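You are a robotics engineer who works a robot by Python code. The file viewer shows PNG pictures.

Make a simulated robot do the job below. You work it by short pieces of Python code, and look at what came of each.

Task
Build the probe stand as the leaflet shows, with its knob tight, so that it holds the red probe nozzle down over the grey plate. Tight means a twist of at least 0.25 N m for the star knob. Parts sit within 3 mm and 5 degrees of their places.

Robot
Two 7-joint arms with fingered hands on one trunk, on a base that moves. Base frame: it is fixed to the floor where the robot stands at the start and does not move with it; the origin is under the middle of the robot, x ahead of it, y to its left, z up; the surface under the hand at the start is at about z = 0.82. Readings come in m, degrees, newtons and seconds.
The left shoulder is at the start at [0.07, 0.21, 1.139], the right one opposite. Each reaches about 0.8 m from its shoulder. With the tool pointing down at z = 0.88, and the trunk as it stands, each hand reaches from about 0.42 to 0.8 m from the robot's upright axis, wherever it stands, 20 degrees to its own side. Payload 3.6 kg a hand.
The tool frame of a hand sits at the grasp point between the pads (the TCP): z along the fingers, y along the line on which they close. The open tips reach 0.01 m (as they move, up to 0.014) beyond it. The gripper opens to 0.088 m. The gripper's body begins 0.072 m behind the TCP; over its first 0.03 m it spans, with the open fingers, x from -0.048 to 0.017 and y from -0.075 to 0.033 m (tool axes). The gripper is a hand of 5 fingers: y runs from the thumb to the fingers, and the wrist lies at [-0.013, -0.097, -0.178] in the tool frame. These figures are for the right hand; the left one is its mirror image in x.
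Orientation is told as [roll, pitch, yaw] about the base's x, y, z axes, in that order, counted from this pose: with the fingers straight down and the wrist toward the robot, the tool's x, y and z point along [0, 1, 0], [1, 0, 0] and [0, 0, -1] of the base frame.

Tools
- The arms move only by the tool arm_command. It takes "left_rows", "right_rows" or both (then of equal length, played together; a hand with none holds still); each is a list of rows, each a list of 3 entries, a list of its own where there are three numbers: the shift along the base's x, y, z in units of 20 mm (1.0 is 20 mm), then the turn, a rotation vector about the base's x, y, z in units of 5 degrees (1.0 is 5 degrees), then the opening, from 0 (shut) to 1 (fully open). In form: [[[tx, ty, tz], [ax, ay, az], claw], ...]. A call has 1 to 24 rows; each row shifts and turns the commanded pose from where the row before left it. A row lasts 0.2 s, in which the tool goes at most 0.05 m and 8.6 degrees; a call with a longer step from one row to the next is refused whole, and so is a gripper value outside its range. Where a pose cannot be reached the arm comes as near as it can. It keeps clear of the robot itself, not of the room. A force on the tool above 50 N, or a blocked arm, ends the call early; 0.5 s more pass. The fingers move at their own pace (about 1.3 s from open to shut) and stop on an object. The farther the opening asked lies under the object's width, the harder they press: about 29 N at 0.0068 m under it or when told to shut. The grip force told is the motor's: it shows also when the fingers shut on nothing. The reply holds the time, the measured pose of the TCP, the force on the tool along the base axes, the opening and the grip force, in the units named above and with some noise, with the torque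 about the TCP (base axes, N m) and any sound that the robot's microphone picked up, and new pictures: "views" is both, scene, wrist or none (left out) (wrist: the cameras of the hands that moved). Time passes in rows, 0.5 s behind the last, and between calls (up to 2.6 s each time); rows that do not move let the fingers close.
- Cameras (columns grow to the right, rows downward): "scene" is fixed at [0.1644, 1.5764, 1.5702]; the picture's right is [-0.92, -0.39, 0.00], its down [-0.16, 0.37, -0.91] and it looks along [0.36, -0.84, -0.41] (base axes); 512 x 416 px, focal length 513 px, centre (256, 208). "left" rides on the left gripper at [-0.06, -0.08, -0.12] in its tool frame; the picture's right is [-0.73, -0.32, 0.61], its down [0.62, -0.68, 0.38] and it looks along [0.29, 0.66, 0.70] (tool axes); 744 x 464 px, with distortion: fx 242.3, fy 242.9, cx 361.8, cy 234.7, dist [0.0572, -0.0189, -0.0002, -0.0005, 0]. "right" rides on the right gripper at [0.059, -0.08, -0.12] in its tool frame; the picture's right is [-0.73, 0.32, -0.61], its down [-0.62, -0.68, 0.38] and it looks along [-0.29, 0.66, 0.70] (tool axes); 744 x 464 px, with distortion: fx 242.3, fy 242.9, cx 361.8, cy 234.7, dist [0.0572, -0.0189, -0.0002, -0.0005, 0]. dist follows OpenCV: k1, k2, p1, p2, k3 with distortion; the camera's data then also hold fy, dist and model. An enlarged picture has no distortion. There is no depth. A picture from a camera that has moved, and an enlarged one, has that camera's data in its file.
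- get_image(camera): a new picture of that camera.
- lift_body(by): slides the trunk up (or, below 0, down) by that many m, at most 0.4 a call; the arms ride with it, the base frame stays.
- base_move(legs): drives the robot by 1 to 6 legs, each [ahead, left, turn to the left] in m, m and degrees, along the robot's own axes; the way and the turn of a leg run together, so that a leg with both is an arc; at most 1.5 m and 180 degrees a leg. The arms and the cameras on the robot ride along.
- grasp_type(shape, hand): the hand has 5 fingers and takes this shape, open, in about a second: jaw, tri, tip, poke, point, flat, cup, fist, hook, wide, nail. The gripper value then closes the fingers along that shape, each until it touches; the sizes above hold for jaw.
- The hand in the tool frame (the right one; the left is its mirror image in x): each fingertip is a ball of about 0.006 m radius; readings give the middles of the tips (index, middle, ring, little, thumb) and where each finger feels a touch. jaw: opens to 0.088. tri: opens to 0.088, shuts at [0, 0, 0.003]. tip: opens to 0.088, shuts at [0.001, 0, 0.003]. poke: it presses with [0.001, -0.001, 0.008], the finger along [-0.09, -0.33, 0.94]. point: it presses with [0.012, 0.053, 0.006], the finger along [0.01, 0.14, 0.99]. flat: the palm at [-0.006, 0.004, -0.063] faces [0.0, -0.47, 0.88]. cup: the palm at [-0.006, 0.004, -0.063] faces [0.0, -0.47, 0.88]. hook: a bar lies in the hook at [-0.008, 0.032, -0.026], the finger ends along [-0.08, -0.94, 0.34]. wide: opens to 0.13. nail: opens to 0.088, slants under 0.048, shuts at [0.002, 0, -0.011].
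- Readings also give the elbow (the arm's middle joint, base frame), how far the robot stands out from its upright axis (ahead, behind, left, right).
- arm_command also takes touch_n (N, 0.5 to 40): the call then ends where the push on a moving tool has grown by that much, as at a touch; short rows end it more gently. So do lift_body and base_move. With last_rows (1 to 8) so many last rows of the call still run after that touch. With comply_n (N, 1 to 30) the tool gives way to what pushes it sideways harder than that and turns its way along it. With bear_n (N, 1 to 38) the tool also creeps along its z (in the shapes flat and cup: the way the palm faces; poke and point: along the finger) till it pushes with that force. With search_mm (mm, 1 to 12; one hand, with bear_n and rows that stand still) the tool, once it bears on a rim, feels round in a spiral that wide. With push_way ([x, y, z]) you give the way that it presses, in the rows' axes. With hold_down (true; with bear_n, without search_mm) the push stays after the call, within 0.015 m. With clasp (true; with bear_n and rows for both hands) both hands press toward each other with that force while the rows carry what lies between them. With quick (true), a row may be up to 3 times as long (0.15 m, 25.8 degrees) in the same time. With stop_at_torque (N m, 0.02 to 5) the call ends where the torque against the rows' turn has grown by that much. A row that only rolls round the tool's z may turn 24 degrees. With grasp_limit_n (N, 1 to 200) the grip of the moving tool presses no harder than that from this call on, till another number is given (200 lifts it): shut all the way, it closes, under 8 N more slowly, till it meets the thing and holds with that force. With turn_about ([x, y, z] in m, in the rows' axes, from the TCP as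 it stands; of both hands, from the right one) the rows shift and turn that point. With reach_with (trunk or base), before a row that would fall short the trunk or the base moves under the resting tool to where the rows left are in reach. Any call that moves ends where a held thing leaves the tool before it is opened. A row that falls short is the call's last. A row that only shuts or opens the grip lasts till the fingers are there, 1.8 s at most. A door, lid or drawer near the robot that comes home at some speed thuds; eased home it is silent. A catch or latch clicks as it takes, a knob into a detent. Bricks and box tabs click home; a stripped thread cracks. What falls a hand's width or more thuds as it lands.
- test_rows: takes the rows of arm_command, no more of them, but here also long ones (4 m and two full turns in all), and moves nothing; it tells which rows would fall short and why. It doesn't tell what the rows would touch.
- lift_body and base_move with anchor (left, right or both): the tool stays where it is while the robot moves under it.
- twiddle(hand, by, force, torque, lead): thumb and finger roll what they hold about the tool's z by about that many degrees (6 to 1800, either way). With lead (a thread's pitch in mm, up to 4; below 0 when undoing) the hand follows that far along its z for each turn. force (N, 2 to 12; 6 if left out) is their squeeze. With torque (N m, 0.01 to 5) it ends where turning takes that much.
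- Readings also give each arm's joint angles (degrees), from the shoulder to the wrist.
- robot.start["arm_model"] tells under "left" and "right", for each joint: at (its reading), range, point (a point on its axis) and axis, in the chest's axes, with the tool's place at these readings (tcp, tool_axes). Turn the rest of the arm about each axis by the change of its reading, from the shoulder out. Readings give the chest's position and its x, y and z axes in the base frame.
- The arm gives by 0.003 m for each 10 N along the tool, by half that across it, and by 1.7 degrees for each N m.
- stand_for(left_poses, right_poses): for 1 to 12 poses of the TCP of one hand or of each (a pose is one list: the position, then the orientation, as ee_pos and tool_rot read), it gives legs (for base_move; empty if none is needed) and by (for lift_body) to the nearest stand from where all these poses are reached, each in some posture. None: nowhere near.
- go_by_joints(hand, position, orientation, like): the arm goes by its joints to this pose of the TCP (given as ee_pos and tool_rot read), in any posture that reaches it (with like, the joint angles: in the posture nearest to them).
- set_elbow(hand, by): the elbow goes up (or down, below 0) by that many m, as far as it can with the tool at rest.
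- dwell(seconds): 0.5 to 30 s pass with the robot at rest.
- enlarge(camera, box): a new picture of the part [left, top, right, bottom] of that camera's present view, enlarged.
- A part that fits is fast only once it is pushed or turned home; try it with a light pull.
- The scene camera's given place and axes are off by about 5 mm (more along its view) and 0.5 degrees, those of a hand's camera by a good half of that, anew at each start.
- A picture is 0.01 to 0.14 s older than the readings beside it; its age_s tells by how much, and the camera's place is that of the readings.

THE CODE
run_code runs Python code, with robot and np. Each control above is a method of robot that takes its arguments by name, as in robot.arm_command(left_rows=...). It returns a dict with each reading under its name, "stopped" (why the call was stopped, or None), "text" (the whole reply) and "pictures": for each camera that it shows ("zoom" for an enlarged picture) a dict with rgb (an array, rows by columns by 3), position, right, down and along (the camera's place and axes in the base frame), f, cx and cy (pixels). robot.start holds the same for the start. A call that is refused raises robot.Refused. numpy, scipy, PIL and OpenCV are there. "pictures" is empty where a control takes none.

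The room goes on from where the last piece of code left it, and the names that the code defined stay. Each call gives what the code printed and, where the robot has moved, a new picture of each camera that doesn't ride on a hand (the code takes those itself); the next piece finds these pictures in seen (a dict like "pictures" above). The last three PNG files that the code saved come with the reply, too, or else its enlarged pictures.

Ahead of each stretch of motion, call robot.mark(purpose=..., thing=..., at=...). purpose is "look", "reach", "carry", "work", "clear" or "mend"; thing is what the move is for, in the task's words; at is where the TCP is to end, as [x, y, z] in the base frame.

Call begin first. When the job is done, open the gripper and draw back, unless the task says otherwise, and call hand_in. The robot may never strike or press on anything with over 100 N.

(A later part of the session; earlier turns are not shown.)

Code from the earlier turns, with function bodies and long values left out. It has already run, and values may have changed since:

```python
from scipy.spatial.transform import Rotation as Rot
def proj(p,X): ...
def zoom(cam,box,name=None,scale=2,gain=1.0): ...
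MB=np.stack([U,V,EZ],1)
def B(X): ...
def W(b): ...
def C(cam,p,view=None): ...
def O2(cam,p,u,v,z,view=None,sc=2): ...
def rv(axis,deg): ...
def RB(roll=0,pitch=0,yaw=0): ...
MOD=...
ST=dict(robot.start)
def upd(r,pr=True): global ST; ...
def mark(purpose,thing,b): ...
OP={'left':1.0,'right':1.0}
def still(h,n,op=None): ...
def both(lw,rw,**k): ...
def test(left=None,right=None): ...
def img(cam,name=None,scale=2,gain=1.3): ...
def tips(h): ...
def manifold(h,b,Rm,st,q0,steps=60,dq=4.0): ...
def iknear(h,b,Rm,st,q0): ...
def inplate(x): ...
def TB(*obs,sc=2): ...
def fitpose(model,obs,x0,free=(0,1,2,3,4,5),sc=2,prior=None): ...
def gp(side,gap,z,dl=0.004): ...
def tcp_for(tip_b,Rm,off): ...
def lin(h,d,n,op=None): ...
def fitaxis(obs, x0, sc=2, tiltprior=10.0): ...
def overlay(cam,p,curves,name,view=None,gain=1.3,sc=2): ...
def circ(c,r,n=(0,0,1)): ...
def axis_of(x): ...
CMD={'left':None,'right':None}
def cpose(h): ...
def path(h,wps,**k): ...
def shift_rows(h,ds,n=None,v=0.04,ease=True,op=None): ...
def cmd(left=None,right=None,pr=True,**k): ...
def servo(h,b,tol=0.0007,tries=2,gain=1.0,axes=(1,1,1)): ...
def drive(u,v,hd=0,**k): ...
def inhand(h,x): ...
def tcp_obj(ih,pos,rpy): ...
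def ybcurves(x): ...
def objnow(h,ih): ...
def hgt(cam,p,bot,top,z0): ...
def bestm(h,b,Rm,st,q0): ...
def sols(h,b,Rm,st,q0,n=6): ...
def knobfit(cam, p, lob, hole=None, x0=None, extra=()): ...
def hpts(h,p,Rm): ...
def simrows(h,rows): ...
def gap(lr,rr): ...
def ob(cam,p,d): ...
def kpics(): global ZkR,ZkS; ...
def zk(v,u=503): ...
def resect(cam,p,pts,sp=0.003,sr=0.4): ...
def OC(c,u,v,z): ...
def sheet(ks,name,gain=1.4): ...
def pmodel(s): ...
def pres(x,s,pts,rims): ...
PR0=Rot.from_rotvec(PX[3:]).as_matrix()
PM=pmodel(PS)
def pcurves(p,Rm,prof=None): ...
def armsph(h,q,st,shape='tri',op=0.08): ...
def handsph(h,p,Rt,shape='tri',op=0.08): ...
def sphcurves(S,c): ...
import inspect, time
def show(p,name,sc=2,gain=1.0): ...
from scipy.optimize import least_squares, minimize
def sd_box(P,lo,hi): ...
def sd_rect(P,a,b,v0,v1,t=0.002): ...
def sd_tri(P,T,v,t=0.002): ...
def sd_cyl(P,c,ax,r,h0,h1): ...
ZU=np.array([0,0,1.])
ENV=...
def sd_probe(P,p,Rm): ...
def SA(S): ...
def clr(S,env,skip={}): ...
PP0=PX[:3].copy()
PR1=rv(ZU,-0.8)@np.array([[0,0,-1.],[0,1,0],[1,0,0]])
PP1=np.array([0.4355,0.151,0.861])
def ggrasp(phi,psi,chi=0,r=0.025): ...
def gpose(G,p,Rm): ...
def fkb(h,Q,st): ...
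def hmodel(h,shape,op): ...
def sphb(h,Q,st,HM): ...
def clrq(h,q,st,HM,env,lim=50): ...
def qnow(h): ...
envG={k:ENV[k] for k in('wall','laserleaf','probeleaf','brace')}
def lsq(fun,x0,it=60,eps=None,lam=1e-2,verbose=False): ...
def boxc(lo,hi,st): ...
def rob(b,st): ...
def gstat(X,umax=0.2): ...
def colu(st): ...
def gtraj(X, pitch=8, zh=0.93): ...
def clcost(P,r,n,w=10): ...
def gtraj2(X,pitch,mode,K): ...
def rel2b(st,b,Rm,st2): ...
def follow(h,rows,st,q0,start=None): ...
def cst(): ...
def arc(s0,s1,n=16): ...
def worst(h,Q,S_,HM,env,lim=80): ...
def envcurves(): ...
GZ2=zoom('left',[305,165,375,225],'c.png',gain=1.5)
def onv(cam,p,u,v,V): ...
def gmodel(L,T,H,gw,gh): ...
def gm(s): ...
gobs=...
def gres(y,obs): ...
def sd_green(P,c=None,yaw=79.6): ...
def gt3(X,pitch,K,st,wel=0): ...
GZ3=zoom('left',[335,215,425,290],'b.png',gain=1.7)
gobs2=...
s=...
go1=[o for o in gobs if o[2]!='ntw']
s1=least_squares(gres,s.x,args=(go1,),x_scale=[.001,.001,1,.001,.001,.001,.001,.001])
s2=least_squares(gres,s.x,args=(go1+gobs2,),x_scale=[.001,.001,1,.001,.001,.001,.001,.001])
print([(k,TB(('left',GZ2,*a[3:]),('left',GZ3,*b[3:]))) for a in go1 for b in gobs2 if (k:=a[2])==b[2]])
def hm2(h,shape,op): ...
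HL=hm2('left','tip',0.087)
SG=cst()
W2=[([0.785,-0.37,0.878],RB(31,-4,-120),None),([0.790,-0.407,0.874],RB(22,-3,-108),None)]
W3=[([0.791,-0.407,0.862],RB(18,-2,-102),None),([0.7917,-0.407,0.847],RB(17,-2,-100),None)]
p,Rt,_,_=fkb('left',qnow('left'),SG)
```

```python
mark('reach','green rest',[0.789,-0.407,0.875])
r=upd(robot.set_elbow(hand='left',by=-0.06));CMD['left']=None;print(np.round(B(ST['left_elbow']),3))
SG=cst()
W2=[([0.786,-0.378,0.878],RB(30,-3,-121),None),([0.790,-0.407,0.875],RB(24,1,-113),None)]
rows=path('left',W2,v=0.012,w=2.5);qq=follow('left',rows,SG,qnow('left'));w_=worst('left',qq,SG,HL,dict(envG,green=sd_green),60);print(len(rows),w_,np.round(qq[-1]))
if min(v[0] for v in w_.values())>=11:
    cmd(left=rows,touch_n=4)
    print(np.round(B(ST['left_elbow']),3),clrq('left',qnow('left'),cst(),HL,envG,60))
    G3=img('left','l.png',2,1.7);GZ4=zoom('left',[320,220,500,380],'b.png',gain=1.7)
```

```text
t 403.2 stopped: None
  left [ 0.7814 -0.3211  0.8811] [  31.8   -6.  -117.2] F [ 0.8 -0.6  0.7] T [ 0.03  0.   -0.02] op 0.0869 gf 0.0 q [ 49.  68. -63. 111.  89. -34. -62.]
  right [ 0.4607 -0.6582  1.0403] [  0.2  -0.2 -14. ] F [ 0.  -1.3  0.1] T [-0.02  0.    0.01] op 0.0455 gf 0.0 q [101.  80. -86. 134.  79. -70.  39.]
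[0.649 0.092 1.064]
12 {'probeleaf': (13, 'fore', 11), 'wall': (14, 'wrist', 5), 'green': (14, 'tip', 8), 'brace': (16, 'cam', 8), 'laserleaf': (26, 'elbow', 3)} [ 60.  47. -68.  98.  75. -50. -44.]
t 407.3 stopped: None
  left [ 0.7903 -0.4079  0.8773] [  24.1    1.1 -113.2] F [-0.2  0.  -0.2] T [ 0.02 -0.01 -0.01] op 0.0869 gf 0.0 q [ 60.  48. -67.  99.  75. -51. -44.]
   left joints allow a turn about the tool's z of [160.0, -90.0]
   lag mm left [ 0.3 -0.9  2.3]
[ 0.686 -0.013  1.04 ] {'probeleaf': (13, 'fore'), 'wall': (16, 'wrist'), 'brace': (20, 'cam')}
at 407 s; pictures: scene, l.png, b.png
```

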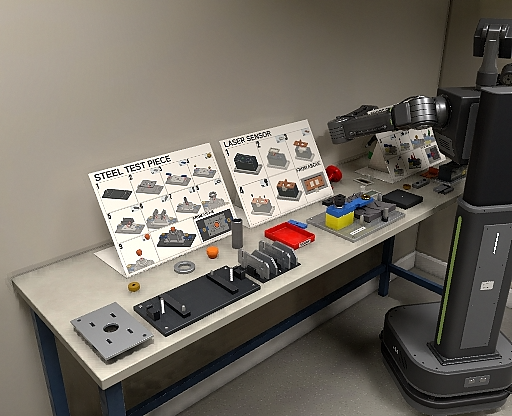

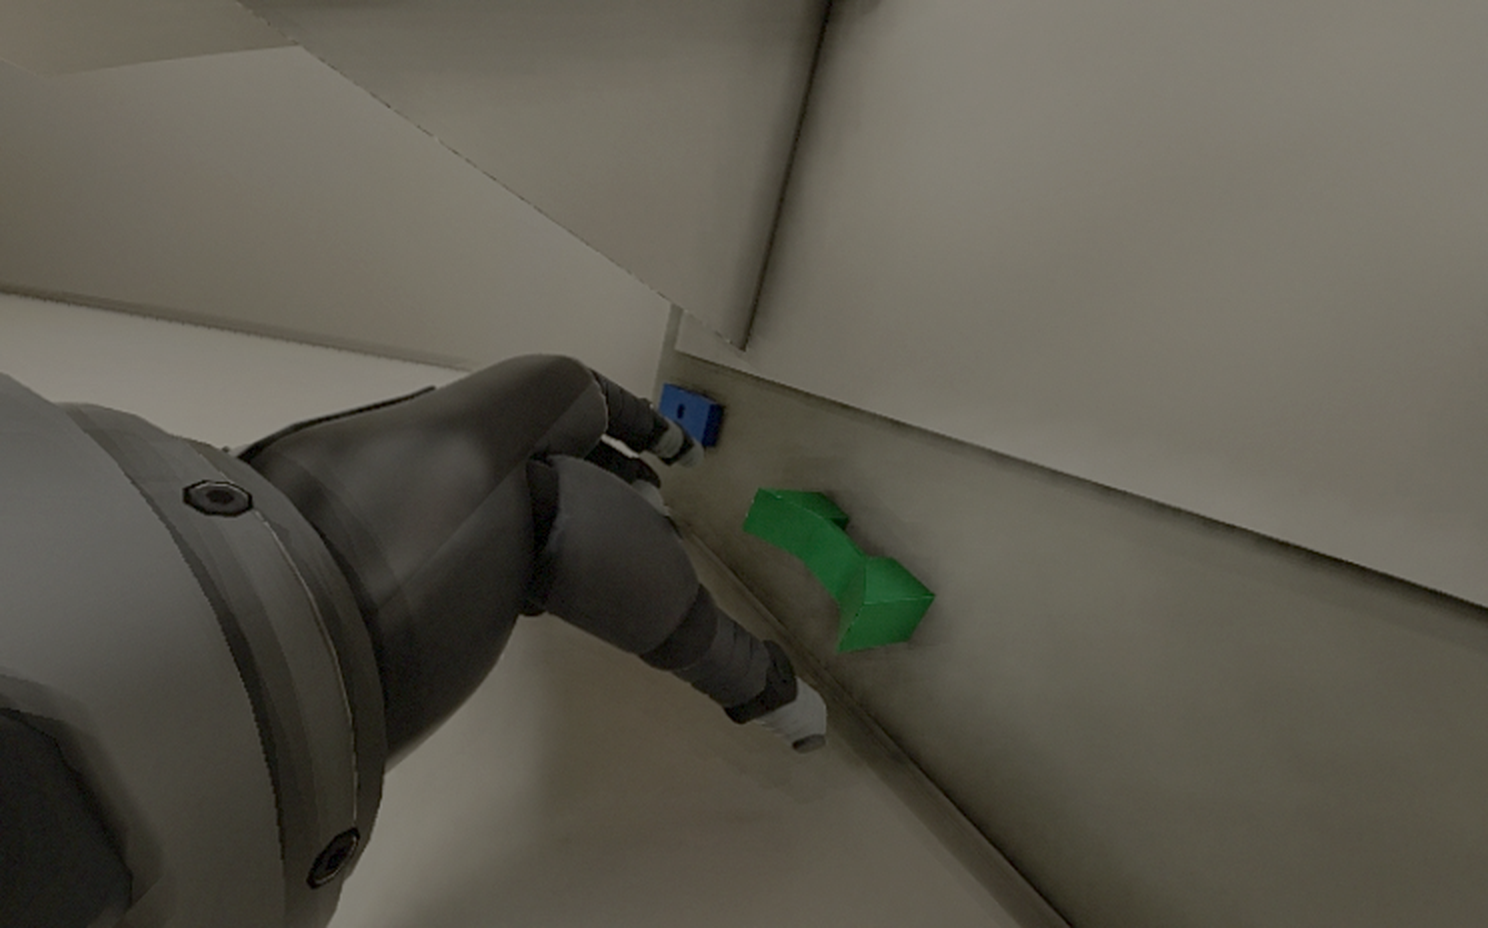

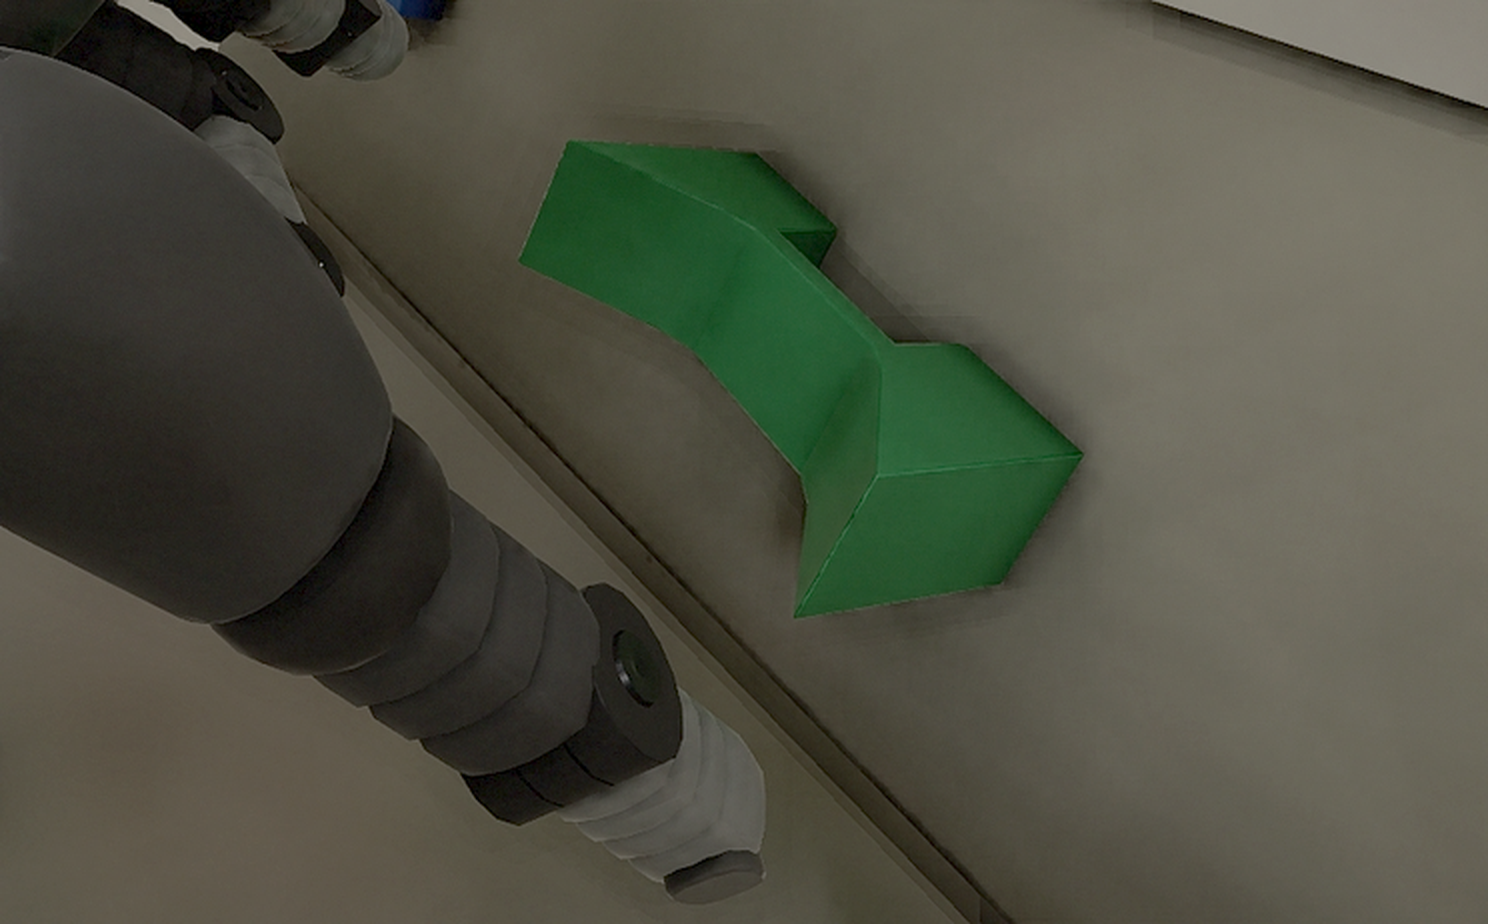

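```python
gobs3=ob('left',GZ4,dict(nb=(1083,454),nl=(962,344),fl=(836,231),fb=(755,152),nt=(877,475),ntw=(794,617),ft=(568,141),ftw=(519,261),ng=(897,343),fg=(778,231),nbw=(1002,583)))
s=least_squares(gres,[0.795,-0.405,80,0.06,0.02,0.033,0.022,0.012],args=(gobs3,),x_scale=[.001,.001,1,.001,.001,.001,.001,.001]);print(np.round(s.x,4),np.round(np.abs(s.fun).max(),2))
GM=gm([0.062,0.0198,0.033,0.024,0.012])
for o in(gobs3,gobs2,gobs2+gobs3):
    x,e=fitpose(GM,o,[0.792,-0.407,0.8235,0,0,80]);print(np.round(x,4),e.max())
print([(k,TB(('left',GZ4,*a[3:]),('left',GZ3,*b[3:]))) for a in gobs3 for b in gobs2 if (k:=a[2])==b[2] and k in('nb','fb','nt','ftw')])
print(np.round(tips('left'),4),ST['left_fingertips'])
print(np.round(proj(C('left',GZ4),[W(t) for t in tips('left')])*2))
```

```text
[ 0.7903 -0.4015 80.2081  0.0616  0.0191  0.0327  0.0233  0.0111] 0.36
[ 0.791  -0.4028  0.8218  0.1674  0.1309 80.054 ] 0.8
[ 0.7907 -0.403   0.8232  0.2543 -0.0272 79.9933] 0.4
[ 0.7902 -0.4011  0.824   0.0983 -0.3159 80.3986] 1.0
[('nb', (array([ 0.7857, -0.369 ,  0.8245]), [0.1, 0.1])), ('fb', (array([ 0.775 , -0.4294,  0.8242]), [0.0, 0.0])), ('nt', (array([ 0.7856, -0.3687,  0.8574]), [0.1, 0.1])), ('ftw', (array([ 0.7937, -0.4316,  0.8576]), [0.1, 0.1]))]
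[[ 0.7716 -0.4527  0.8744]
 [ 0.7823 -0.4023  0.9151]
 [ 0.7919 -0.4031  0.9287]
 [ 0.799  -0.4054  0.9376]
 [ 0.8111 -0.3624  0.8775]] [[-0.0004, 0.0486, 0.002], [0.0067, -0.0027, -0.0384], [0.0206, -0.0061, -0.047], [0.031, -0.0069, -0.0521], [0.0008, -0.05, 0.0012]]
[[378.  42.]
 [201. 281.]
 [ 34. 374.]
 [-86. 434.]
 [681. 778.]]
at 407 s; pictures: none, as the robot has not moved
```

```python
GC=np.array([0.7905,-0.402,0.8235]);Rg=RB(17,0,-99.8);zt=B(Rg[:,2]);bg=GC+[0,0,0.0205]-0.003*zt
W3=[(bg+[0,-0.002,0.016],RB(19,1,-104),0.97),(bg,Rg,0.9)]
rows=path('left',W3,v=0.006,w=2);qq=follow('left',rows,cst(),qnow('left'));w_=worst('left',qq,cst(),HL,dict(envG,green=sd_green),60);print(len(rows),np.round(bg,4),w_,np.round(qq[-1]))
if min(v[0] for k,v in w_.items() if k!='green')>=10:
    mark('reach','green rest',bg);cmd(left=rows,touch_n=3)
    print(np.round(B(ST['left_elbow']),3),clrq('left',qnow('left'),cst(),HL,envG,60));print(np.round(tips('left'),4))
    GZ5=zoom('left',[310,200,490,390],'b.png',gain=1.7)
```

```text
11 [ 0.7896 -0.4019  0.8469] {'green': (9, 'tip', 7), 'probeleaf': (13, 'fore', 2), 'wall': (16, 'wrist', 0), 'brace': (18, 'cam', 10)} [ 57.  46. -67.  97.  68. -50. -26.]
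t 410.0 stopped: None
  left [ 0.7893 -0.4011  0.8478] [ 17.3   0.3 -99.8] F [ 0.4 -0.2 -0.9] T [0.02 0.02 0.04] op 0.0786 gf 0.0 q [ 57.  47. -67.  98.  67. -51. -26.]
   left joints allow a turn about the tool's z of [120.0, -70.0]
   lag mm left [-0.3  0.7  0.9]
[ 0.682 -0.016  1.033] {'brace': (16, 'cam'), 'probeleaf': (17, 'fore'), 'wall': (20, 'wrist')}
[[ 0.7826 -0.4465  0.8448]
 [ 0.7848 -0.3978  0.8865]
 [ 0.7959 -0.3963  0.8988]
 [ 0.8043 -0.397   0.9068]
 [ 0.7978 -0.3559  0.847 ]]
at 410 s; pictures: scene, b.png
```

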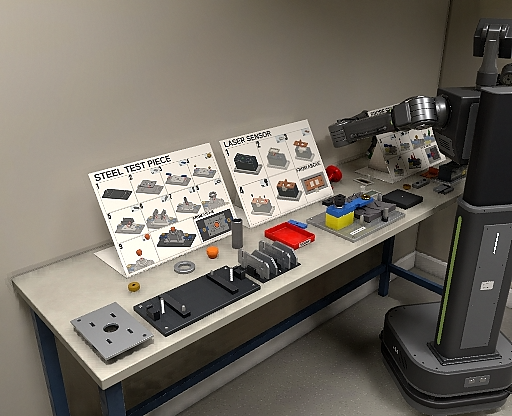

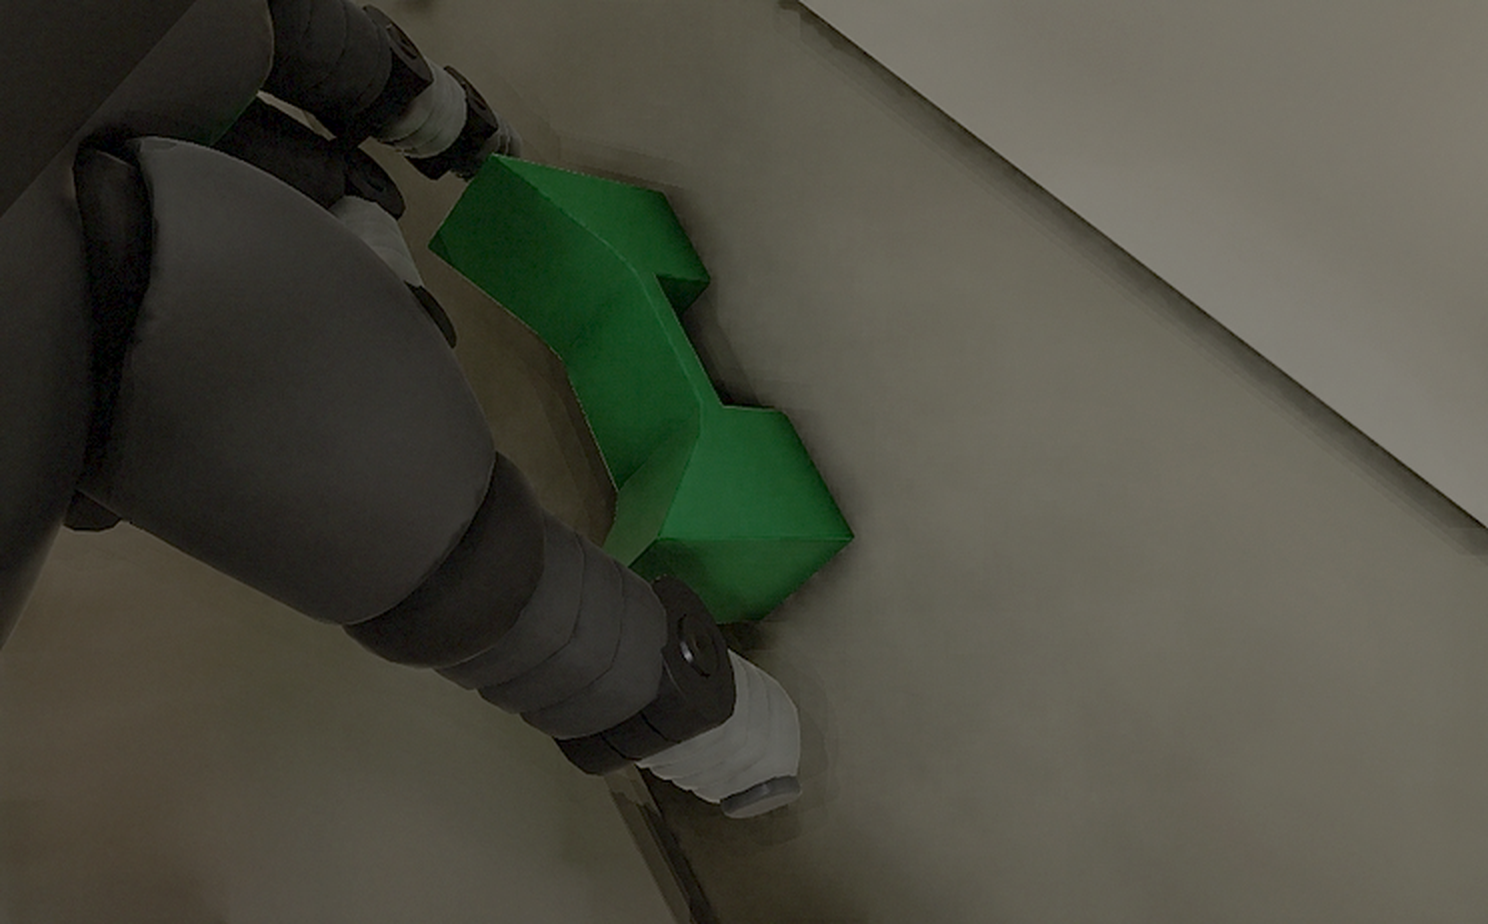

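```python
gobs4=ob('left',GZ5,dict(nb=(853,538),nl=(780,409),fl=(710,280),fb=(666,191),nt=(660,539),ft=(494,153),ftw=(428,246),ng=(723,405),fg=(654,273),nbw=(760,621)))
x,e=fitpose(GM,gobs4,[0.792,-0.407,0.8235,0,0,80],free=(0,1,2,5));print(np.round(x,4),e.max())
tl=(tips('left')[[0,4]]-x[:3])@rv(ZU,x[5]);print(np.round(tl*1000,1))
if abs(tl[:,1]).max()<0.0035 and abs(tl[:,0].mean())<0.004:
    mark('reach','green rest',bg)
    cmd(left=still('left',1,0.55)+still('left',2,0.55),grasp_limit_n=11);print(ST['left_touch'],np.round((tips('left')[[0,4]]-x[:3])@rv(ZU,x[5])*1000,1))
    GZ6=zoom('left',[310,200,490,390],'b.png',gain=1.7)
```

```text
[ 0.791  -0.4039  0.8211  0.      0.     79.7409] 0.8
[[-43.5   0.7  23.7]
 [ 48.4   1.9  25.9]]
t 411.6 stopped: None
  left [ 0.7893 -0.4011  0.8478] [ 17.3   0.2 -99.8] F [-0.5 -0.1 -0.2] T [-0.01 -0.01  0.  ] op 0.0595 gf 10.7 q [ 57.  47. -67.  98.  67. -51. -26.]
   left_mean force [0.01, 0.12, 0.23]
   left_touch [[0.0, 0.0303, 0.0038], None, None, None, [0.0, -0.0312, 0.0019]]
   right_mean force [0.01, 0.1, -0.16]
   left joints allow a turn about the tool's z of [120.0, -70.0]
   lag mm left [-0.3  0.7  0.9]
[[0.0, 0.0303, 0.0038], None, None, None, [0.0, -0.0312, 0.0019]] [[-31.7   0.8  22.4]
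 [ 38.6   1.6  24.1]]
at 412 s; pictures: scene, b.png
```

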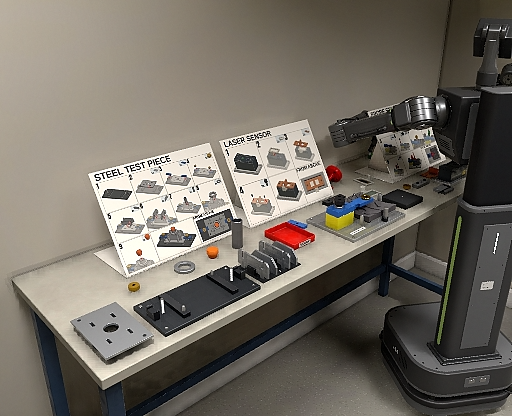

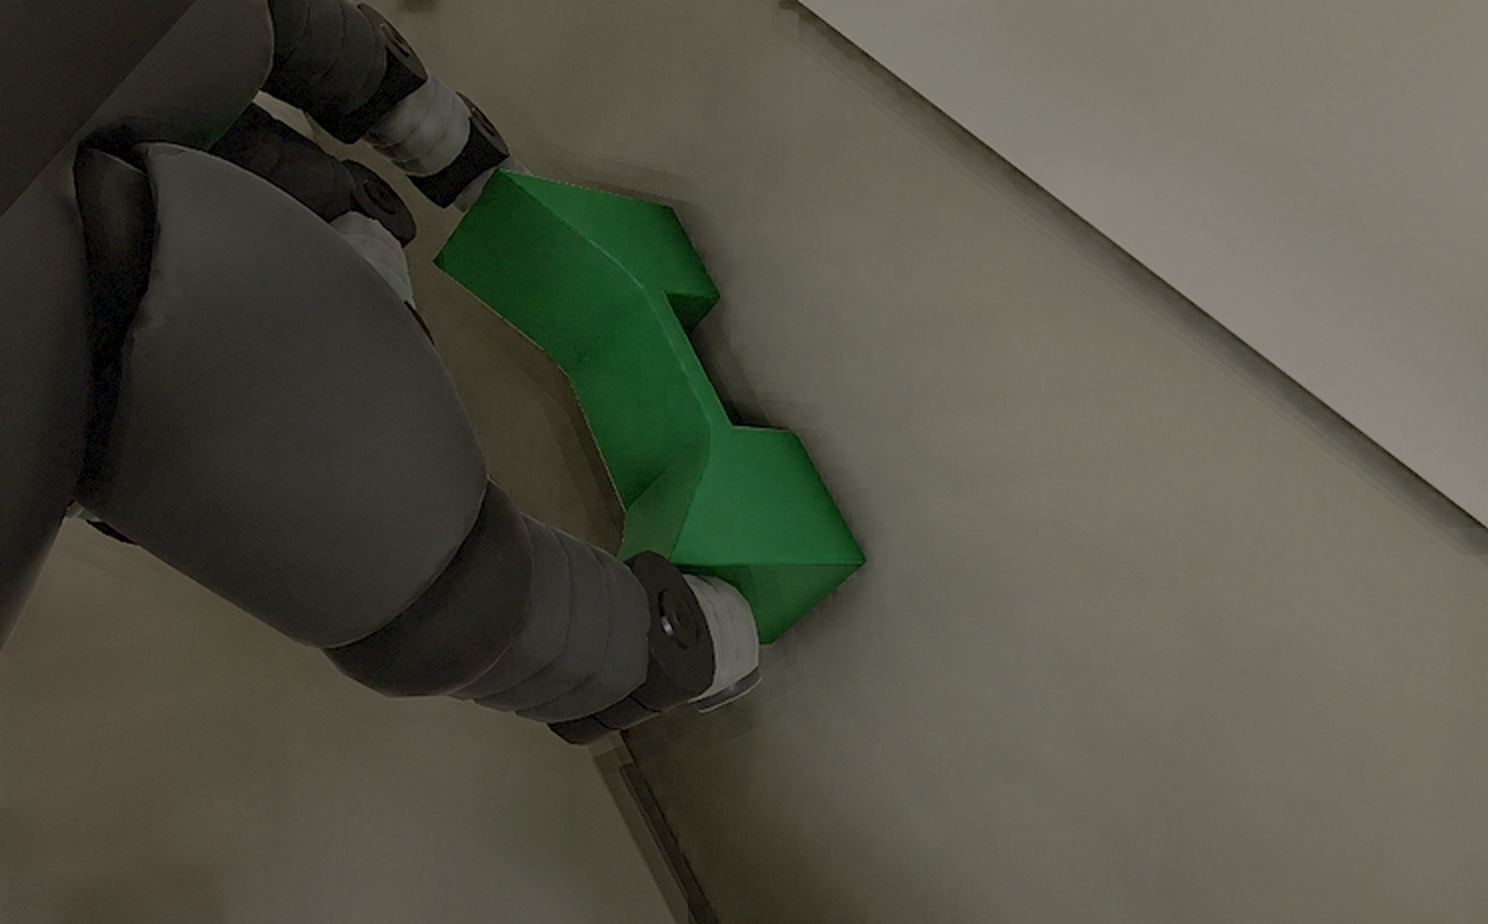

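```python
gobs5=ob('left',GZ6,dict(nb=(865,561),nl=(792,432),fl=(720,297),fb=(671,207),ft=(499,169),ftw=(434,262),ng=(732,426),fg=(665,292),nbw=(772,642)))
x,e=fitpose(GM,gobs5,[0.792,-0.407,0.8235,0,0,80]);print(np.round(x,4),e.max());IHG=inhand('left',x);print(np.round(IHG[0]*1000,1))
ENV['laserleaf']=lambda P:sd_rect(P,(0.626,0.8235),(0.774,1.088),0.085,0.51);envG['laserleaf']=ENV['laserleaf']
HRt=hm2('right','tri',0.03);HLt=hm2('left','tri',0.03)
fP,gP,nP=PM['f'],PM['g'],np.array([0,0,1.])
def ggb(phi,psi,r=0.025):
    z=np.cos(phi)[:,None]*nP-np.sin(phi)[:,None]*gP;y=np.tile(-fP,(len(phi),1));Rg=np.stack([np.cross(y,z),y,z],2)
    return PM['ci']+0.0082*fP+r*(-np.cos(psi)[:,None]*nP+np.sin(psi)[:,None]*gP)-0.003*z,Rg
def perr(p,Rt,p2,R2,w=1000): return [(p-p2)*w,(Rt-R2).reshape(len(p),-1)*w*0.15]
envA={k:ENV[k] for k in('table','wall','laserleaf','probeleaf','arm','knob','plate')}
PSP=np.array([[0,0,0],[0.04,0,0],[0.08,0,0],[0.12,0,0],[0.165,0,0]]+[PM['ci']+0.008*fP+0.036*(np.cos(a)*gP+np.sin(a)*nP) for a in np.arange(0,6.2,0.785)])
def selfc(P,r,st):
    a=np.radians(st[:,2]);D=P-st[:,None,[0,1,3]];x=D[...,0]*np.cos(a)[:,None]+D[...,1]*np.sin(a)[:,None];y=-D[...,0]*np.sin(a)[:,None]+D[...,1]*np.cos(a)[:,None]
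    Q=np.stack([x,y,D[...,2]],-1).reshape(-1,3);return (sd_box(Q,[-0.1,-0.14,-0.14],[0.14,0.14,0.4]).reshape(len(P),-1)-r)[:,:-5]
RGp=MB.T@RB(17,0,-0.8)
def hof(X,info=False):
    n=len(X);st=np.c_[X[:,:2],np.degrees(X[:,2]),np.full(n,1.138)];GA=ggb(X[:,3],X[:,4]);GB=ggb(X[:,5],X[:,6]);Qs=np.degrees(X[:,7:]).reshape(n,5,7);lo,hi=MOD['left']['rng'].T;o=[]
    S=[sphb(h,Qs[:,i],st,HM) for i,(h,HM) in enumerate((('right',HRt),('right',HRt),('left',HLt),('left',HLt),('left',HL)))]
    o+=perr(S[0][3],S[0][4],PP0+GA[0]@PR0.T,PR0@GA[1]);o+=perr(S[3][3],S[3][4],PP1+GB[0]@PR1.T,PR1@GB[1]);o+=perr(S[4][3],S[4][4],np.array([0.436,0.215,0.902]),RGp)
    Ro=S[1][4]@GA[1].transpose(0,2,1);po=S[1][3]-np.einsum('nij,nj->ni',Ro,GA[0])
    o+=perr(S[2][3],S[2][4],po+np.einsum('nij,nj->ni',Ro,GB[0]),Ro@GB[1])
    for i,s in enumerate(S):
        m=[0.03,0.06,0.06,0.02,0.005][i]
        for k,f in envA.items(): o.append(np.sqrt(np.sum(np.maximum(0,m+0.02*(np.arange(len(s[1]))>=len(s[1])-20)-(f(s[0].reshape(-1,3)).reshape(n,-1)-s[1]))**2,1,keepdims=True))*150)
        o.append(np.sqrt(np.sum(np.maximum(0,0.05-selfc(s[0],s[1],st))**2,1,keepdims=True))*150)
        o.append(np.maximum(0,np.array([25,25,25,18,30,20,35])-np.minimum(Qs[:,i]-lo,hi-Qs[:,i]))*0.3);o.append(np.maximum(0,45-Qs[:,i,3:4])*0.2);o.append(np.maximum(0,18-np.abs(Qs[:,i,5:6]))*0.1)
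    Pp=po[:,None]+np.einsum('nij,kj->nki',Ro,PSP)
    for k,f in envA.items(): o.append(np.maximum(0,0.06-f(Pp.reshape(-1,3)).reshape(n,-1))*100)
    o.append(np.maximum(0,0.40-Pp[:,5:,0].mean(1,keepdims=True))*50);o.append((Pp[:,5:,2].mean(1,keepdims=True)-0.98)*10)
    dd=np.linalg.norm(S[1][0][:,:,None]-S[2][0][:,None],axis=3)-S[1][1][:,None]-S[2][1][None];o.append(np.sqrt(np.sum(np.maximum(0,0.04-dd)**2,(1,2)))[:,None]*100)
    wj=np.array([1,1,1,1,0.7,0.7,0.5])*0.03
    o+=[(Qs[:,0]-Qs[:,1])*wj,(Qs[:,2]-Qs[:,3])*wj,(Qs[:,2]-Qs[:,4])*wj,(Qs[:,0]-qnow('right'))*wj*0.7,(Qs[:,4]-[95,46,-94,110,80,-54,20])*wj*0.5]
    o+=[(X[:,3:4]-X[:,4:5])*6,(X[:,5:6]-X[:,6:7])*6,np.maximum(0,X[:,6:7]-np.radians(140))*100,np.maximum(0,np.radians(-50)-X[:,4:5])*100]
    if info: return S,po,Ro,dd,st,Qs
    return np.concatenate(o,1)
def hoinit(st,Rho,bho,phA=-25,phB=125):
    GA=ggrasp(phA,phA);GB=ggrasp(phB,phB);st=(*st,1.138);po=np.array(bho)-Rho@PM['ci']
    q0,e0=iknear('right',*gpose(GA,PP0,PR0),st,[70,50,-80,70,70,-50,-20]);q3,e3=iknear('left',*gpose(GB,PP1,PR1),st,[95,46,-94,110,100,-54,-40]);q4,e4=iknear('left',[0.436,0.215,0.902],MB@RGp,st,[95,46,-94,110,80,-54,40])
    q1,e1=iknear('right',*gpose(GA,po,Rho),st,q0);q2,e2=iknear('left',*gpose(GB,po,Rho),st,q3)
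    return np.r_[st[0],st[1],np.radians([st[2],phA,phA,phB,phB]),np.radians([q0,q1,q2,q3,q4]).ravel()]
def horep(x):
    S,po,Ro,dd,st,Qs=hof(x[None],True);print('  stand',np.round(st[0],3),'grasps',np.round(np.degrees(x[3:7])),'flange',np.round(po[0]+Ro[0]@PM['ci'],3),'a',np.round(Ro[0,:,0],2),'f',np.round(Ro[0]@fP,2),'n',np.round(Ro[0,:,2],2),'gap',round(dd.min()*1000))
    for i,h in enumerate(('right','right','left','left','left')): print('    ',['Rpick','Rho','Lho','Lins','Lgreen'][i],np.round(Qs[0,i]),'elb',np.round(S[i][5][0,3],2),clrq(h,Qs[0,i],st[0],(HRt,HRt,HLt,HLt,HL)[i],envA,40))
Rall=Rot.from_matrix(PR1@PR0.T).as_rotvec();sols=[];t0=time.time()
for sg in(1,-1):
    ax=Rall/np.linalg.norm(Rall);an=np.linalg.norm(Rall) if sg>0 else np.linalg.norm(Rall)-2*np.pi
    for fr in(0.35,0.65):
        x,c=lsq(hof,hoinit((0.0,0.12,0),Rot.from_rotvec(ax*an*fr).as_matrix()@PR0,[0.48,0.1,1.03]),it=120);sols.append((c,x));print(sg,fr,round(c,1),round(time.time()-t0));horep(x)
```

```text
[ 0.7918 -0.4009  0.821  -0.0534  0.0203 79.888 ] 0.8
[-5.7 -0.6 26.3]
1 0.35 17.0 6
  stand [ 0.072 -0.017 45.91   1.138] grasps [-27. -28. 142. 140.] flange [0.493 0.114 1.002] a [-0.91 -0.42 -0.03] f [-0.24 -0.17  0.96] n [-0.42  0.9   0.06] gap 34
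     Rpick [  89.   87. -100.  108.   79.  -57.  -35.] elb [ 0.52 -0.29  1.13] {'laserleaf': (34, 'knuck')}
     Rho [ 92.  91. -97. 118. 134. -61.  89.] elb [ 0.51 -0.31  1.14] {}
     Lho [ 114.    4. -122.  126.    6.  -43.  -81.] elb [0.17 0.38 1.25] {}
     Lins [ 109.   24. -119.  123.   60.  -16.  -39.] elb [0.09 0.45 1.22] {'arm': (35, 'tip')}
     Lgreen [ 107.    2. -116.  113.   51.  -61.   77.] elb [0.19 0.38 1.22] {'plate': (23, 'tip'), 'arm': (25, 'tip'), 'knob': (35, 'curl')}
1 0.65 16.6 13
  stand [ 0.042 -0.127 46.491  1.138] grasps [-54. -50. 121. 121.] flange [0.487 0.209 1.025] a [-0.73  0.69  0.02] f [-0.73 -0.41  0.55] n [0.4  0.4  0.83] gap 35
     Rpick [  84.   74. -104.  111.   38.  -49.  -12.] elb [ 0.52 -0.34  1.12] {'table': (34, 'tip')}
     Rho [  82.   60. -112.  126.  -40.  -44. -111.] elb [ 0.54 -0.27  1.11] {}
     Lho [ 84.  26. -81.  78. 116. -50.  66.] elb [0.05 0.35 1.11] {}
     Lins [ 85.  25. -85.  94. 101. -61. -86.] elb [0.06 0.35 1.12] {}
     Lgreen [  91.   17. -102.  102.   49.  -61.   46.] elb [0.1  0.33 1.14] {'plate': (23, 'tip'), 'arm': (25, 'tip'), 'knob': (35, 'curl')}
-1 0.35 16.8 23
  stand [ 0.031 -0.202 56.183  1.138] grasps [-52. -50. 143. 140.] flange [0.519 0.191 1.044] a [-0.57  0.21 -0.79] f [-0.77 -0.63  0.07] n [-0.5   0.67  0.55] gap 34
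     Rpick [ 77.  76. -93. 106.  42. -53. -13.] elb [ 0.54 -0.34  1.11] {'table': (34, 'tip')}
     Rho [ 75.  72. -79. 107.  87. -16.  80.] elb [ 0.54 -0.32  1.11] {}
     Lho [ 57.   8. -55.  67. 118. -26.  28.] elb [0.03 0.21 0.99] {}
     Lins [  69.   18.  -67.   80.   99.  -61. -122.] elb [-0.01  0.25  1.04] {'arm': (35, 'tip')}
     Lgreen [ 76.   7. -83.  80.  50. -61.  15.] elb [0.05 0.23 1.07] {'plate': (23, 'tip'), 'arm': (25, 'tip'), 'knob': (35, 'curl')}
-1 0.65 16.9 32
  stand [ 0.025 -0.206 53.976  1.138] grasps [-52. -50. 143. 140.] flange [0.521 0.191 1.042] a [-0.58  0.24 -0.78] f [-0.77 -0.63  0.05] n [-0.5   0.66  0.57] gap 34
     Rpick [ 74.  72. -89. 103.  43. -53. -16.] elb [ 0.53 -0.34  1.11] {'table': (34, 'tip')}
     Rho [ 70.  67. -73. 103.  90. -16.  73.] elb [ 0.54 -0.32  1.1 ] {}
     Lho [ 58.  10. -55.  67. 118. -26.  27.] elb [0.03 0.21 0.99] {}
     Lins [  68.   20.  -66.   80.   99.  -61. -121.] elb [-0.01  0.25  1.04] {'arm': (35, 'tip')}
     Lgreen [ 76.  10. -83.  81.  50. -61.  16.] elb [0.05 0.23 1.07] {'plate': (23, 'tip'), 'arm': (25, 'tip'), 'knob': (35, 'curl')}
at 412 s; pictures: none, as the robot has not moved
```

```python
def hof2(X,hd):
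    return np.concatenate([hof(X),(np.degrees(X[:,2:3])-hd)*1.0],1)
HS={}
for j in(0,1):
  x=sols[j][1].copy()
  for hd in(35,25,15):
    x,c=lsq(lambda X:hof2(X,hd),x,it=80);HS[j,hd]=x.copy();print(j,hd,round(c,1));horep(x)
```

```text
0 35 18.3
  stand [ 0.05  -0.045 35.1    1.138] grasps [-27. -28. 141. 140.] flange [0.51  0.116 1.007] a [-0.92 -0.39 -0.06] f [-0.28 -0.17  0.95] n [-0.39  0.92  0.05] gap 34
     Rpick [  89.   62. -100.   92.   82.  -57.  -37.] elb [ 0.51 -0.29  1.13] {'laserleaf': (34, 'knuck')}
     Rho [ 91.  66. -94. 102. 134. -61.  89.] elb [ 0.5  -0.31  1.14] {}
     Lho [ 109.   21. -122.  126.    5.  -40.  -91.] elb [0.17 0.4  1.22] {}
     Lins [ 110.   39. -122.  126.   65.  -18.  -46.] elb [0.08 0.45 1.21] {'arm': (35, 'tip')}
     Lgreen [ 109.   15. -121.  118.   49.  -62.   78.] elb [0.19 0.38 1.22] {'plate': (23, 'tip'), 'arm': (25, 'tip'), 'knob': (35, 'curl')}
0 25 21.1
  stand [ 0.028 -0.088 25.179  1.138] grasps [-36. -36. 141. 140.] flange [0.514 0.105 1.009] a [-0.95 -0.26 -0.16] f [-0.36 -0.24  0.9 ] n [-0.28  0.95  0.15] gap 36
     Rpick [  88.   39. -101.   79.   77.  -51.  -38.] elb [ 0.48 -0.29  1.13] {'laserleaf': (35, 'knuck'), 'table': (39, 'tip')}
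     Rho [ 89.  44. -91.  85. 134. -61.  81.] elb [ 0.48 -0.32  1.13] {}
     Lho [ 106.   41. -122.  126.    6.  -32. -111.] elb [0.14 0.4  1.19] {}
     Lins [ 107.   59. -119.  126.   83.  -24.  -70.] elb [0.05 0.43 1.18] {'arm': (35, 'tip')}
     Lgreen [ 107.   34. -122.  121.   46.  -62.   72.] elb [0.17 0.38 1.2 ] {'plate': (23, 'tip'), 'arm': (25, 'tip'), 'knob': (35, 'curl')}
0 15 25.3
  stand [ 0.033 -0.155 15.254  1.138] grasps [-44. -45. 129. 130.] flange [0.536 0.108 1.026] a [-0.98 -0.05 -0.19] f [-0.42 -0.26  0.87] n [-0.1   0.96  0.25] gap 35
     Rpick [  88.   13. -104.   64.   73.  -45.  -38.] elb [ 0.46 -0.3   1.12] {'table': (36, 'tip'), 'laserleaf': (38, 'knuck')}
     Rho [ 89.  16. -89.  61. 134. -61.  78.] elb [ 0.46 -0.31  1.14] {}
     Lho [ 106.   67. -122.  126.   13.  -21. -131.] elb [0.11 0.37 1.16] {}
     Lins [ 110.   79. -116.  122.  103.  -43.  -88.] elb [0.05 0.37 1.16] {'arm': (39, 'tip')}
     Lgreen [ 106.   62. -122.  126.   43.  -62.   59.] elb [0.13 0.36 1.17] {'plate': (23, 'tip'), 'arm': (25, 'tip'), 'knob': (35, 'curl')}
1 35 16.9
  stand [ 0.025 -0.026 35.018  1.138] grasps [-54. -50. 123. 123.] flange [0.489 0.232 1.021] a [-0.75  0.66  0.08] f [-0.59 -0.37  0.72] n [0.52 0.51 0.69] gap 36
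     Rpick [ 80.  72. -98. 107.  45. -42. -28.] elb [ 0.46 -0.32  1.11] {'table': (34, 'tip')}
     Rho [  77.   63. -100.  126.  -22.  -22. -120.] elb [ 0.48 -0.28  1.1 ] {}
     Lho [  99.   35. -101.   93.  123.  -41.   87.] elb [0.09 0.46 1.17] {}
     Lins [ 101.   29. -103.  111.   94.  -43.  -60.] elb [0.11 0.45 1.18] {}
     Lgreen [ 108.   10. -119.  112.   52.  -61.   77.] elb [0.18 0.38 1.22] {'plate': (23, 'tip'), 'arm': (25, 'tip'), 'knob': (35, 'curl')}
1 25 17.9
  stand [-0.013 -0.019 25.1    1.138] grasps [-55. -50. 122. 122.] flange [0.477 0.238 1.03 ] a [-0.7   0.7   0.13] f [-0.58 -0.35  0.73] n [0.58 0.46 0.68] gap 36
     Rpick [ 76.  54. -90.  90.  54. -40. -43.] elb [ 0.42 -0.3   1.09] {'table': (33, 'tip')}
     Rho [  74.   48.  -92.  116.   -7.  -17. -133.] elb [ 0.42 -0.28  1.08] {}
     Lho [ 104.   44. -105.   93.  126.  -44.   86.] elb [0.09 0.48 1.19] {}
     Lins [ 104.   36. -108.  111.   95.  -42.  -56.] elb [0.13 0.45 1.19] {}
     Lgreen [ 109.   17. -123.  111.   53.  -62.   79.] elb [0.19 0.38 1.22] {'plate': (23, 'tip'), 'arm': (25, 'tip'), 'knob': (35, 'curl')}
1 15 20.4
  stand [ 0.032 -0.155 15.166  1.138] grasps [-57. -50. 115. 115.] flange [0.449 0.222 1.047] a [-0.59  0.77  0.25] f [-0.69 -0.39  0.61] n [0.59 0.2  0.78] gap 35
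     Rpick [ 79.  19. -94.  74.  46. -46. -32.] elb [ 0.45 -0.33  1.08] {'table': (33, 'tip')}
     Rho [  82.    5. -108.   98.  -30.  -47. -102.] elb [ 0.45 -0.26  1.09] {}
     Lho [ 113.   78. -108.  100.  125.  -58.   66.] elb [0.05 0.37 1.17] {}
     Lins [ 108.   70. -110.  114.  108.  -56.  -79.] elb [0.09 0.37 1.17] {}
     Lgreen [ 106.   62. -122.  126.   43.  -62.   59.] elb [0.13 0.36 1.17] {'plate': (23, 'tip'), 'arm': (25, 'tip'), 'knob': (35, 'curl')}
at 412 s; pictures: none, as the robot has not moved
```

```python
x,c=lsq(lambda X:hof2(X,31),HS[0,35],it=60);horep(x);XH=x.copy();QH=np.degrees(x[7:]).reshape(5,7)
def jrows(h,qs,st,n,op=None,start=None):
    """rows that follow a joint-space polyline"""
    qs=np.array(qs,float);s=np.r_[0,np.cumsum(np.abs(np.diff(qs,axis=0)).max(1)+1e-6)];t=np.linspace(0,s[-1],n+1);Q=np.array([np.interp(t,s,qs[:,j]) for j in range(7)]).T
    p,Rt,_,_=fkb(h,Q,st);p=p@MB.T;Rt=MB@Rt;p0,R0=start or cpose(h);p[0]=p0;Rt[0]=R0
    return [[((p[i+1]-p[i])/0.02).tolist(),(np.degrees(Rot.from_matrix(Rt[i+1]@Rt[i].T).as_rotvec())/5).tolist(),OP[h] if op is None else op] for i in range(n)]
SG=cst()
t=test(left=jrows('left',[qnow('left'),QH[4],QH[3],QH[2]],SG,24),right=jrows('right',[qnow('right'),QH[1],QH[1]],SG,24))
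WX=[(B(cpose('left')[0])+[0,-0.002,0.016],RB(20,1,-105),None),([0.790,-0.402,0.877],RB(24,1,-113),None),([0.786,-0.375,0.882],RB(30,-3,-121),None),([0.782,-0.32,0.888],RB(31,-6,-117),None),([0.777,-0.22,0.91],RB(27,-4,-108),None),([0.74,-0.14,0.95],RB(20,-2,-98),None),([0.68,-0.11,1.0],RB(17,0,-85),None)]
rows=path('left',WX,v=0.02,w=4);qq=follow('left',rows,SG,qnow('left'));print(len(rows))
for q in qq[::2]: print(np.round(q),np.round(fkb('left',q,SG)[0][0],3),np.round(fkb('left',q,SG)[2][0,3],2),clrq('left',q,SG,HL,envG,40))
```

```text
stand [ 0.04  -0.059 31.131  1.138] grasps [-30. -31. 141. 140.] flange [0.512 0.113 1.008] a [-0.93 -0.34 -0.1 ] f [-0.31 -0.2   0.93] n [-0.35  0.93  0.08] gap 35
     Rpick [  89.   53. -100.   87.   80.  -55.  -38.] elb [ 0.5  -0.29  1.13] {'laserleaf': (34, 'knuck')}
     Rho [ 90.  57. -92.  95. 134. -61.  86.] elb [ 0.49 -0.31  1.14] {}
     Lho [ 107.   29. -122.  126.    5.  -38.  -98.] elb [0.16 0.41 1.21] {}
     Lins [ 110.   46. -122.  126.   71.  -19.  -54.] elb [0.07 0.45 1.2 ] {'arm': (35, 'tip')}
     Lgreen [ 109.   22. -122.  119.   48.  -62.   77.] elb [0.19 0.38 1.22] {'plate': (23, 'tip'), 'arm': (25, 'tip'), 'knob': (35, 'curl')}
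test: every row is in reach
left fingertips at the last pose, as now bent (base frame): [[0.327, -0.751, 0.988], [0.34, -0.694, 1.012], [0.331, -0.682, 1.01], [0.325, -0.674, 1.007], [0.313, -0.729, 1.053]]
right fingertips at the last pose, as now bent (base frame): [[0.304, -0.792, 1.001], [0.294, -0.785, 0.995], [0.245, -0.805, 1.028], [0.234, -0.803, 1.026], [0.286, -0.772, 1.053]]
28
[ 58.  46. -67.  97.  68. -51. -28.] [ 0.79  -0.403  0.853] [ 0.69 -0.02  1.03] {'probeleaf': (17, 'fore'), 'brace': (18, 'cam'), 'wall': (20, 'wrist')}
[ 59.  47. -67.  98.  71. -52. -36.] [ 0.79  -0.404  0.868] [ 0.69 -0.02  1.04] {'probeleaf': (13, 'fore'), 'brace': (17, 'cam'), 'wall': (19, 'wrist')}
[ 59.  48. -66.  99.  75. -50. -45.] [ 0.79  -0.402  0.878] [ 0.69 -0.01  1.04] {'probeleaf': (14, 'fore'), 'wall': (15, 'wrist'), 'brace': (18, 'cam')}
[ 56.  53. -65. 102.  82. -46. -56.] [ 0.787 -0.385  0.881] [0.68 0.02 1.04] {'wall': (14, 'wrist'), 'brace': (20, 'cam'), 'probeleaf': (22, 'fore'), 'laserleaf': (36, 'elbow')}
[ 53.  60. -63. 106.  86. -41. -60.] [ 0.784 -0.357  0.884] [0.67 0.05 1.05] {'wall': (18, 'wrist'), 'laserleaf': (25, 'elbow'), 'probeleaf': (28, 'fore'), 'brace': (35, 'cam')}
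[ 49.  68. -61. 111.  89. -36. -62.] [ 0.782 -0.32   0.888] [0.65 0.09 1.06] {'probeleaf': (24, 'wrist'), 'wall': (26, 'wrist'), 'laserleaf': (37, 'elbow')}
[ 48.  74. -61. 115.  92. -35. -61.] [ 0.783 -0.285  0.894] [0.64 0.11 1.08] {'probeleaf': (22, 'wrist'), 'wall': (30, 'wrist'), 'brace': (37, 'knuck')}
[ 47.  81. -60. 117.  95. -34. -61.] [ 0.783 -0.25   0.901] [0.62 0.14 1.1 ] {'probeleaf': (33, 'wrist'), 'wall': (34, 'wrist')}
[ 46.  87. -60. 121.  98. -33. -60.] [ 0.776 -0.218  0.911] [0.6  0.16 1.13] {}
[ 46.  95. -60. 125. 102. -32. -58.] [ 0.762 -0.188  0.923] [0.58 0.17 1.15] {}
[ 46. 102. -60. 128. 107. -32. -58.] [ 0.749 -0.158  0.938] [0.55 0.19 1.18] {}
[ 48. 109. -61. 131. 111. -33. -57.] [ 0.736 -0.134  0.955] [0.53 0.2  1.21] {}
[ 48. 117. -59. 137. 111. -32. -49.] [ 0.713 -0.118  0.975] [0.5  0.2  1.23] {'probeleaf': (33, 'knuck')}
[ 49. 124. -57. 144. 111. -32. -41.] [ 0.686 -0.111  0.995] [0.46 0.2  1.25] {'probeleaf': (18, 'fing')}
at 412 s; pictures: scene
```

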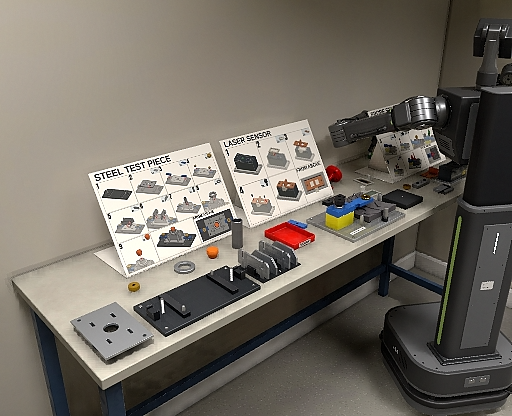

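```python
WX=[(B(cpose('left')[0])+[0,-0.001,0.015],RB(19,1,-104),None),([0.790,-0.401,0.877],RB(24,1,-113),None),([0.786,-0.375,0.882],RB(30,-3,-121),None),([0.783,-0.32,0.888],RB(31,-6,-117),None)]
WX2=[([0.779,-0.22,0.905],RB(28,-4,-108),None),([0.755,-0.135,0.94],RB(21,-2,-99),None),([0.71,-0.08,0.99],RB(15,0,-88),None)]
r1=path('left',WX,v=0.014,w=3.2);st_=(W(WX[-1][0]),WX[-1][1]);r2=path('left',WX2,v=0.03,w=5,start=st_)
qq=follow('left',r1+r2,SG,qnow('left'));print(len(r1),len(r2),worst('left',qq,SG,HL,envG,50),np.round(qq[-1]))
S2=np.array([0.04,-0.06,31,1.138]);A=arc(SG,S2,30)
print('drive',np.round(colu(A).max(),3),worst('left',np.tile(qq[-1],(30,1)),A,HL,ENV),worst('right',np.tile(qnow('right'),(30,1)),A,HRt,ENV))
mark('carry','green rest',WX2[-1][0]);r=cmd(left=r1)
print(np.round(B(ST['left_elbow']),3),clrq('left',qnow('left'),cst(),HL,envG,60),ST['left_touch'])
if not r['stopped'] and ST['left_touch'][0] is not None:
    r2=path('left',WX2,v=0.03,w=5);qq=follow('left',r2,cst(),qnow('left'));w_=worst('left',qq,cst(),HL,envG,60);print(w_)
    if min(v[0] for v in w_.values())>=18: cmd(left=r2)
G4=img('left','l.png',2,1.5)
```

```text
15 12 {'probeleaf': (13, 'fore', 3), 'wall': (14, 'wrist', 8), 'brace': (17, 'cam', 6), 'laserleaf': (25, 'elbow', 11)} [ 51. 123. -61. 135. 124. -37. -59.]
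drive 0.261 {'laserleaf': (43, 'tip', 4), 'knob': (53, 'tip', 18), 'probeleaf': (57, 'fing', 0)} {'probeleaf': (41, 'fing', 17), 'brace': (44, 'fing', 18)}
t 415.0 stopped: None
  left [ 0.7836 -0.3201  0.8884] [  31.1   -5.9 -117. ] F [-0.8  0.4 -0.2] T [-0.   -0.02 -0.04] op 0.0595 gf 10.5 q [ 49.  68. -60. 112.  90. -37. -62.]
   left_touch [[0.0002, 0.0299, 0.0039], None, None, None, [0.0, -0.0316, 0.0036]]
   left joints allow a turn about the tool's z of [200.0, -20.0]
   lag mm left [ 0.6 -0.1  0.4]
[0.647 0.086 1.058] {'probeleaf': (24, 'wrist'), 'wall': (25, 'wrist'), 'laserleaf': (36, 'elbow'), 'brace': (41, 'palm')} [[0.0002, 0.0299, 0.0039], None, None, None, [0.0, -0.0316, 0.0036]]
{'probeleaf': (23, 'wrist', 0), 'wall': (27, 'wrist', 0), 'brace': (37, 'knuck', 1), 'laserleaf': (43, 'elbow', 0)}
t 418.0 stopped: None
  left [ 0.7104 -0.0791  0.992 ] [ 15.5   0.1 -88. ] F [ 0.2 -0.5  0. ] T [ 0.   -0.01  0.01] op 0.0595 gf 11.1 q [ 52. 124. -60. 135. 124. -39. -59.]
   left_touch [[0.0002, 0.0297, 0.0046], None, None, None, [0.0003, -0.0325, 0.0032]]
   left joints allow a turn about the tool's z of [170.0, -20.0]
   lag mm left [0.4 0.9 2. ]
at 418 s; pictures: scene, l.png
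```

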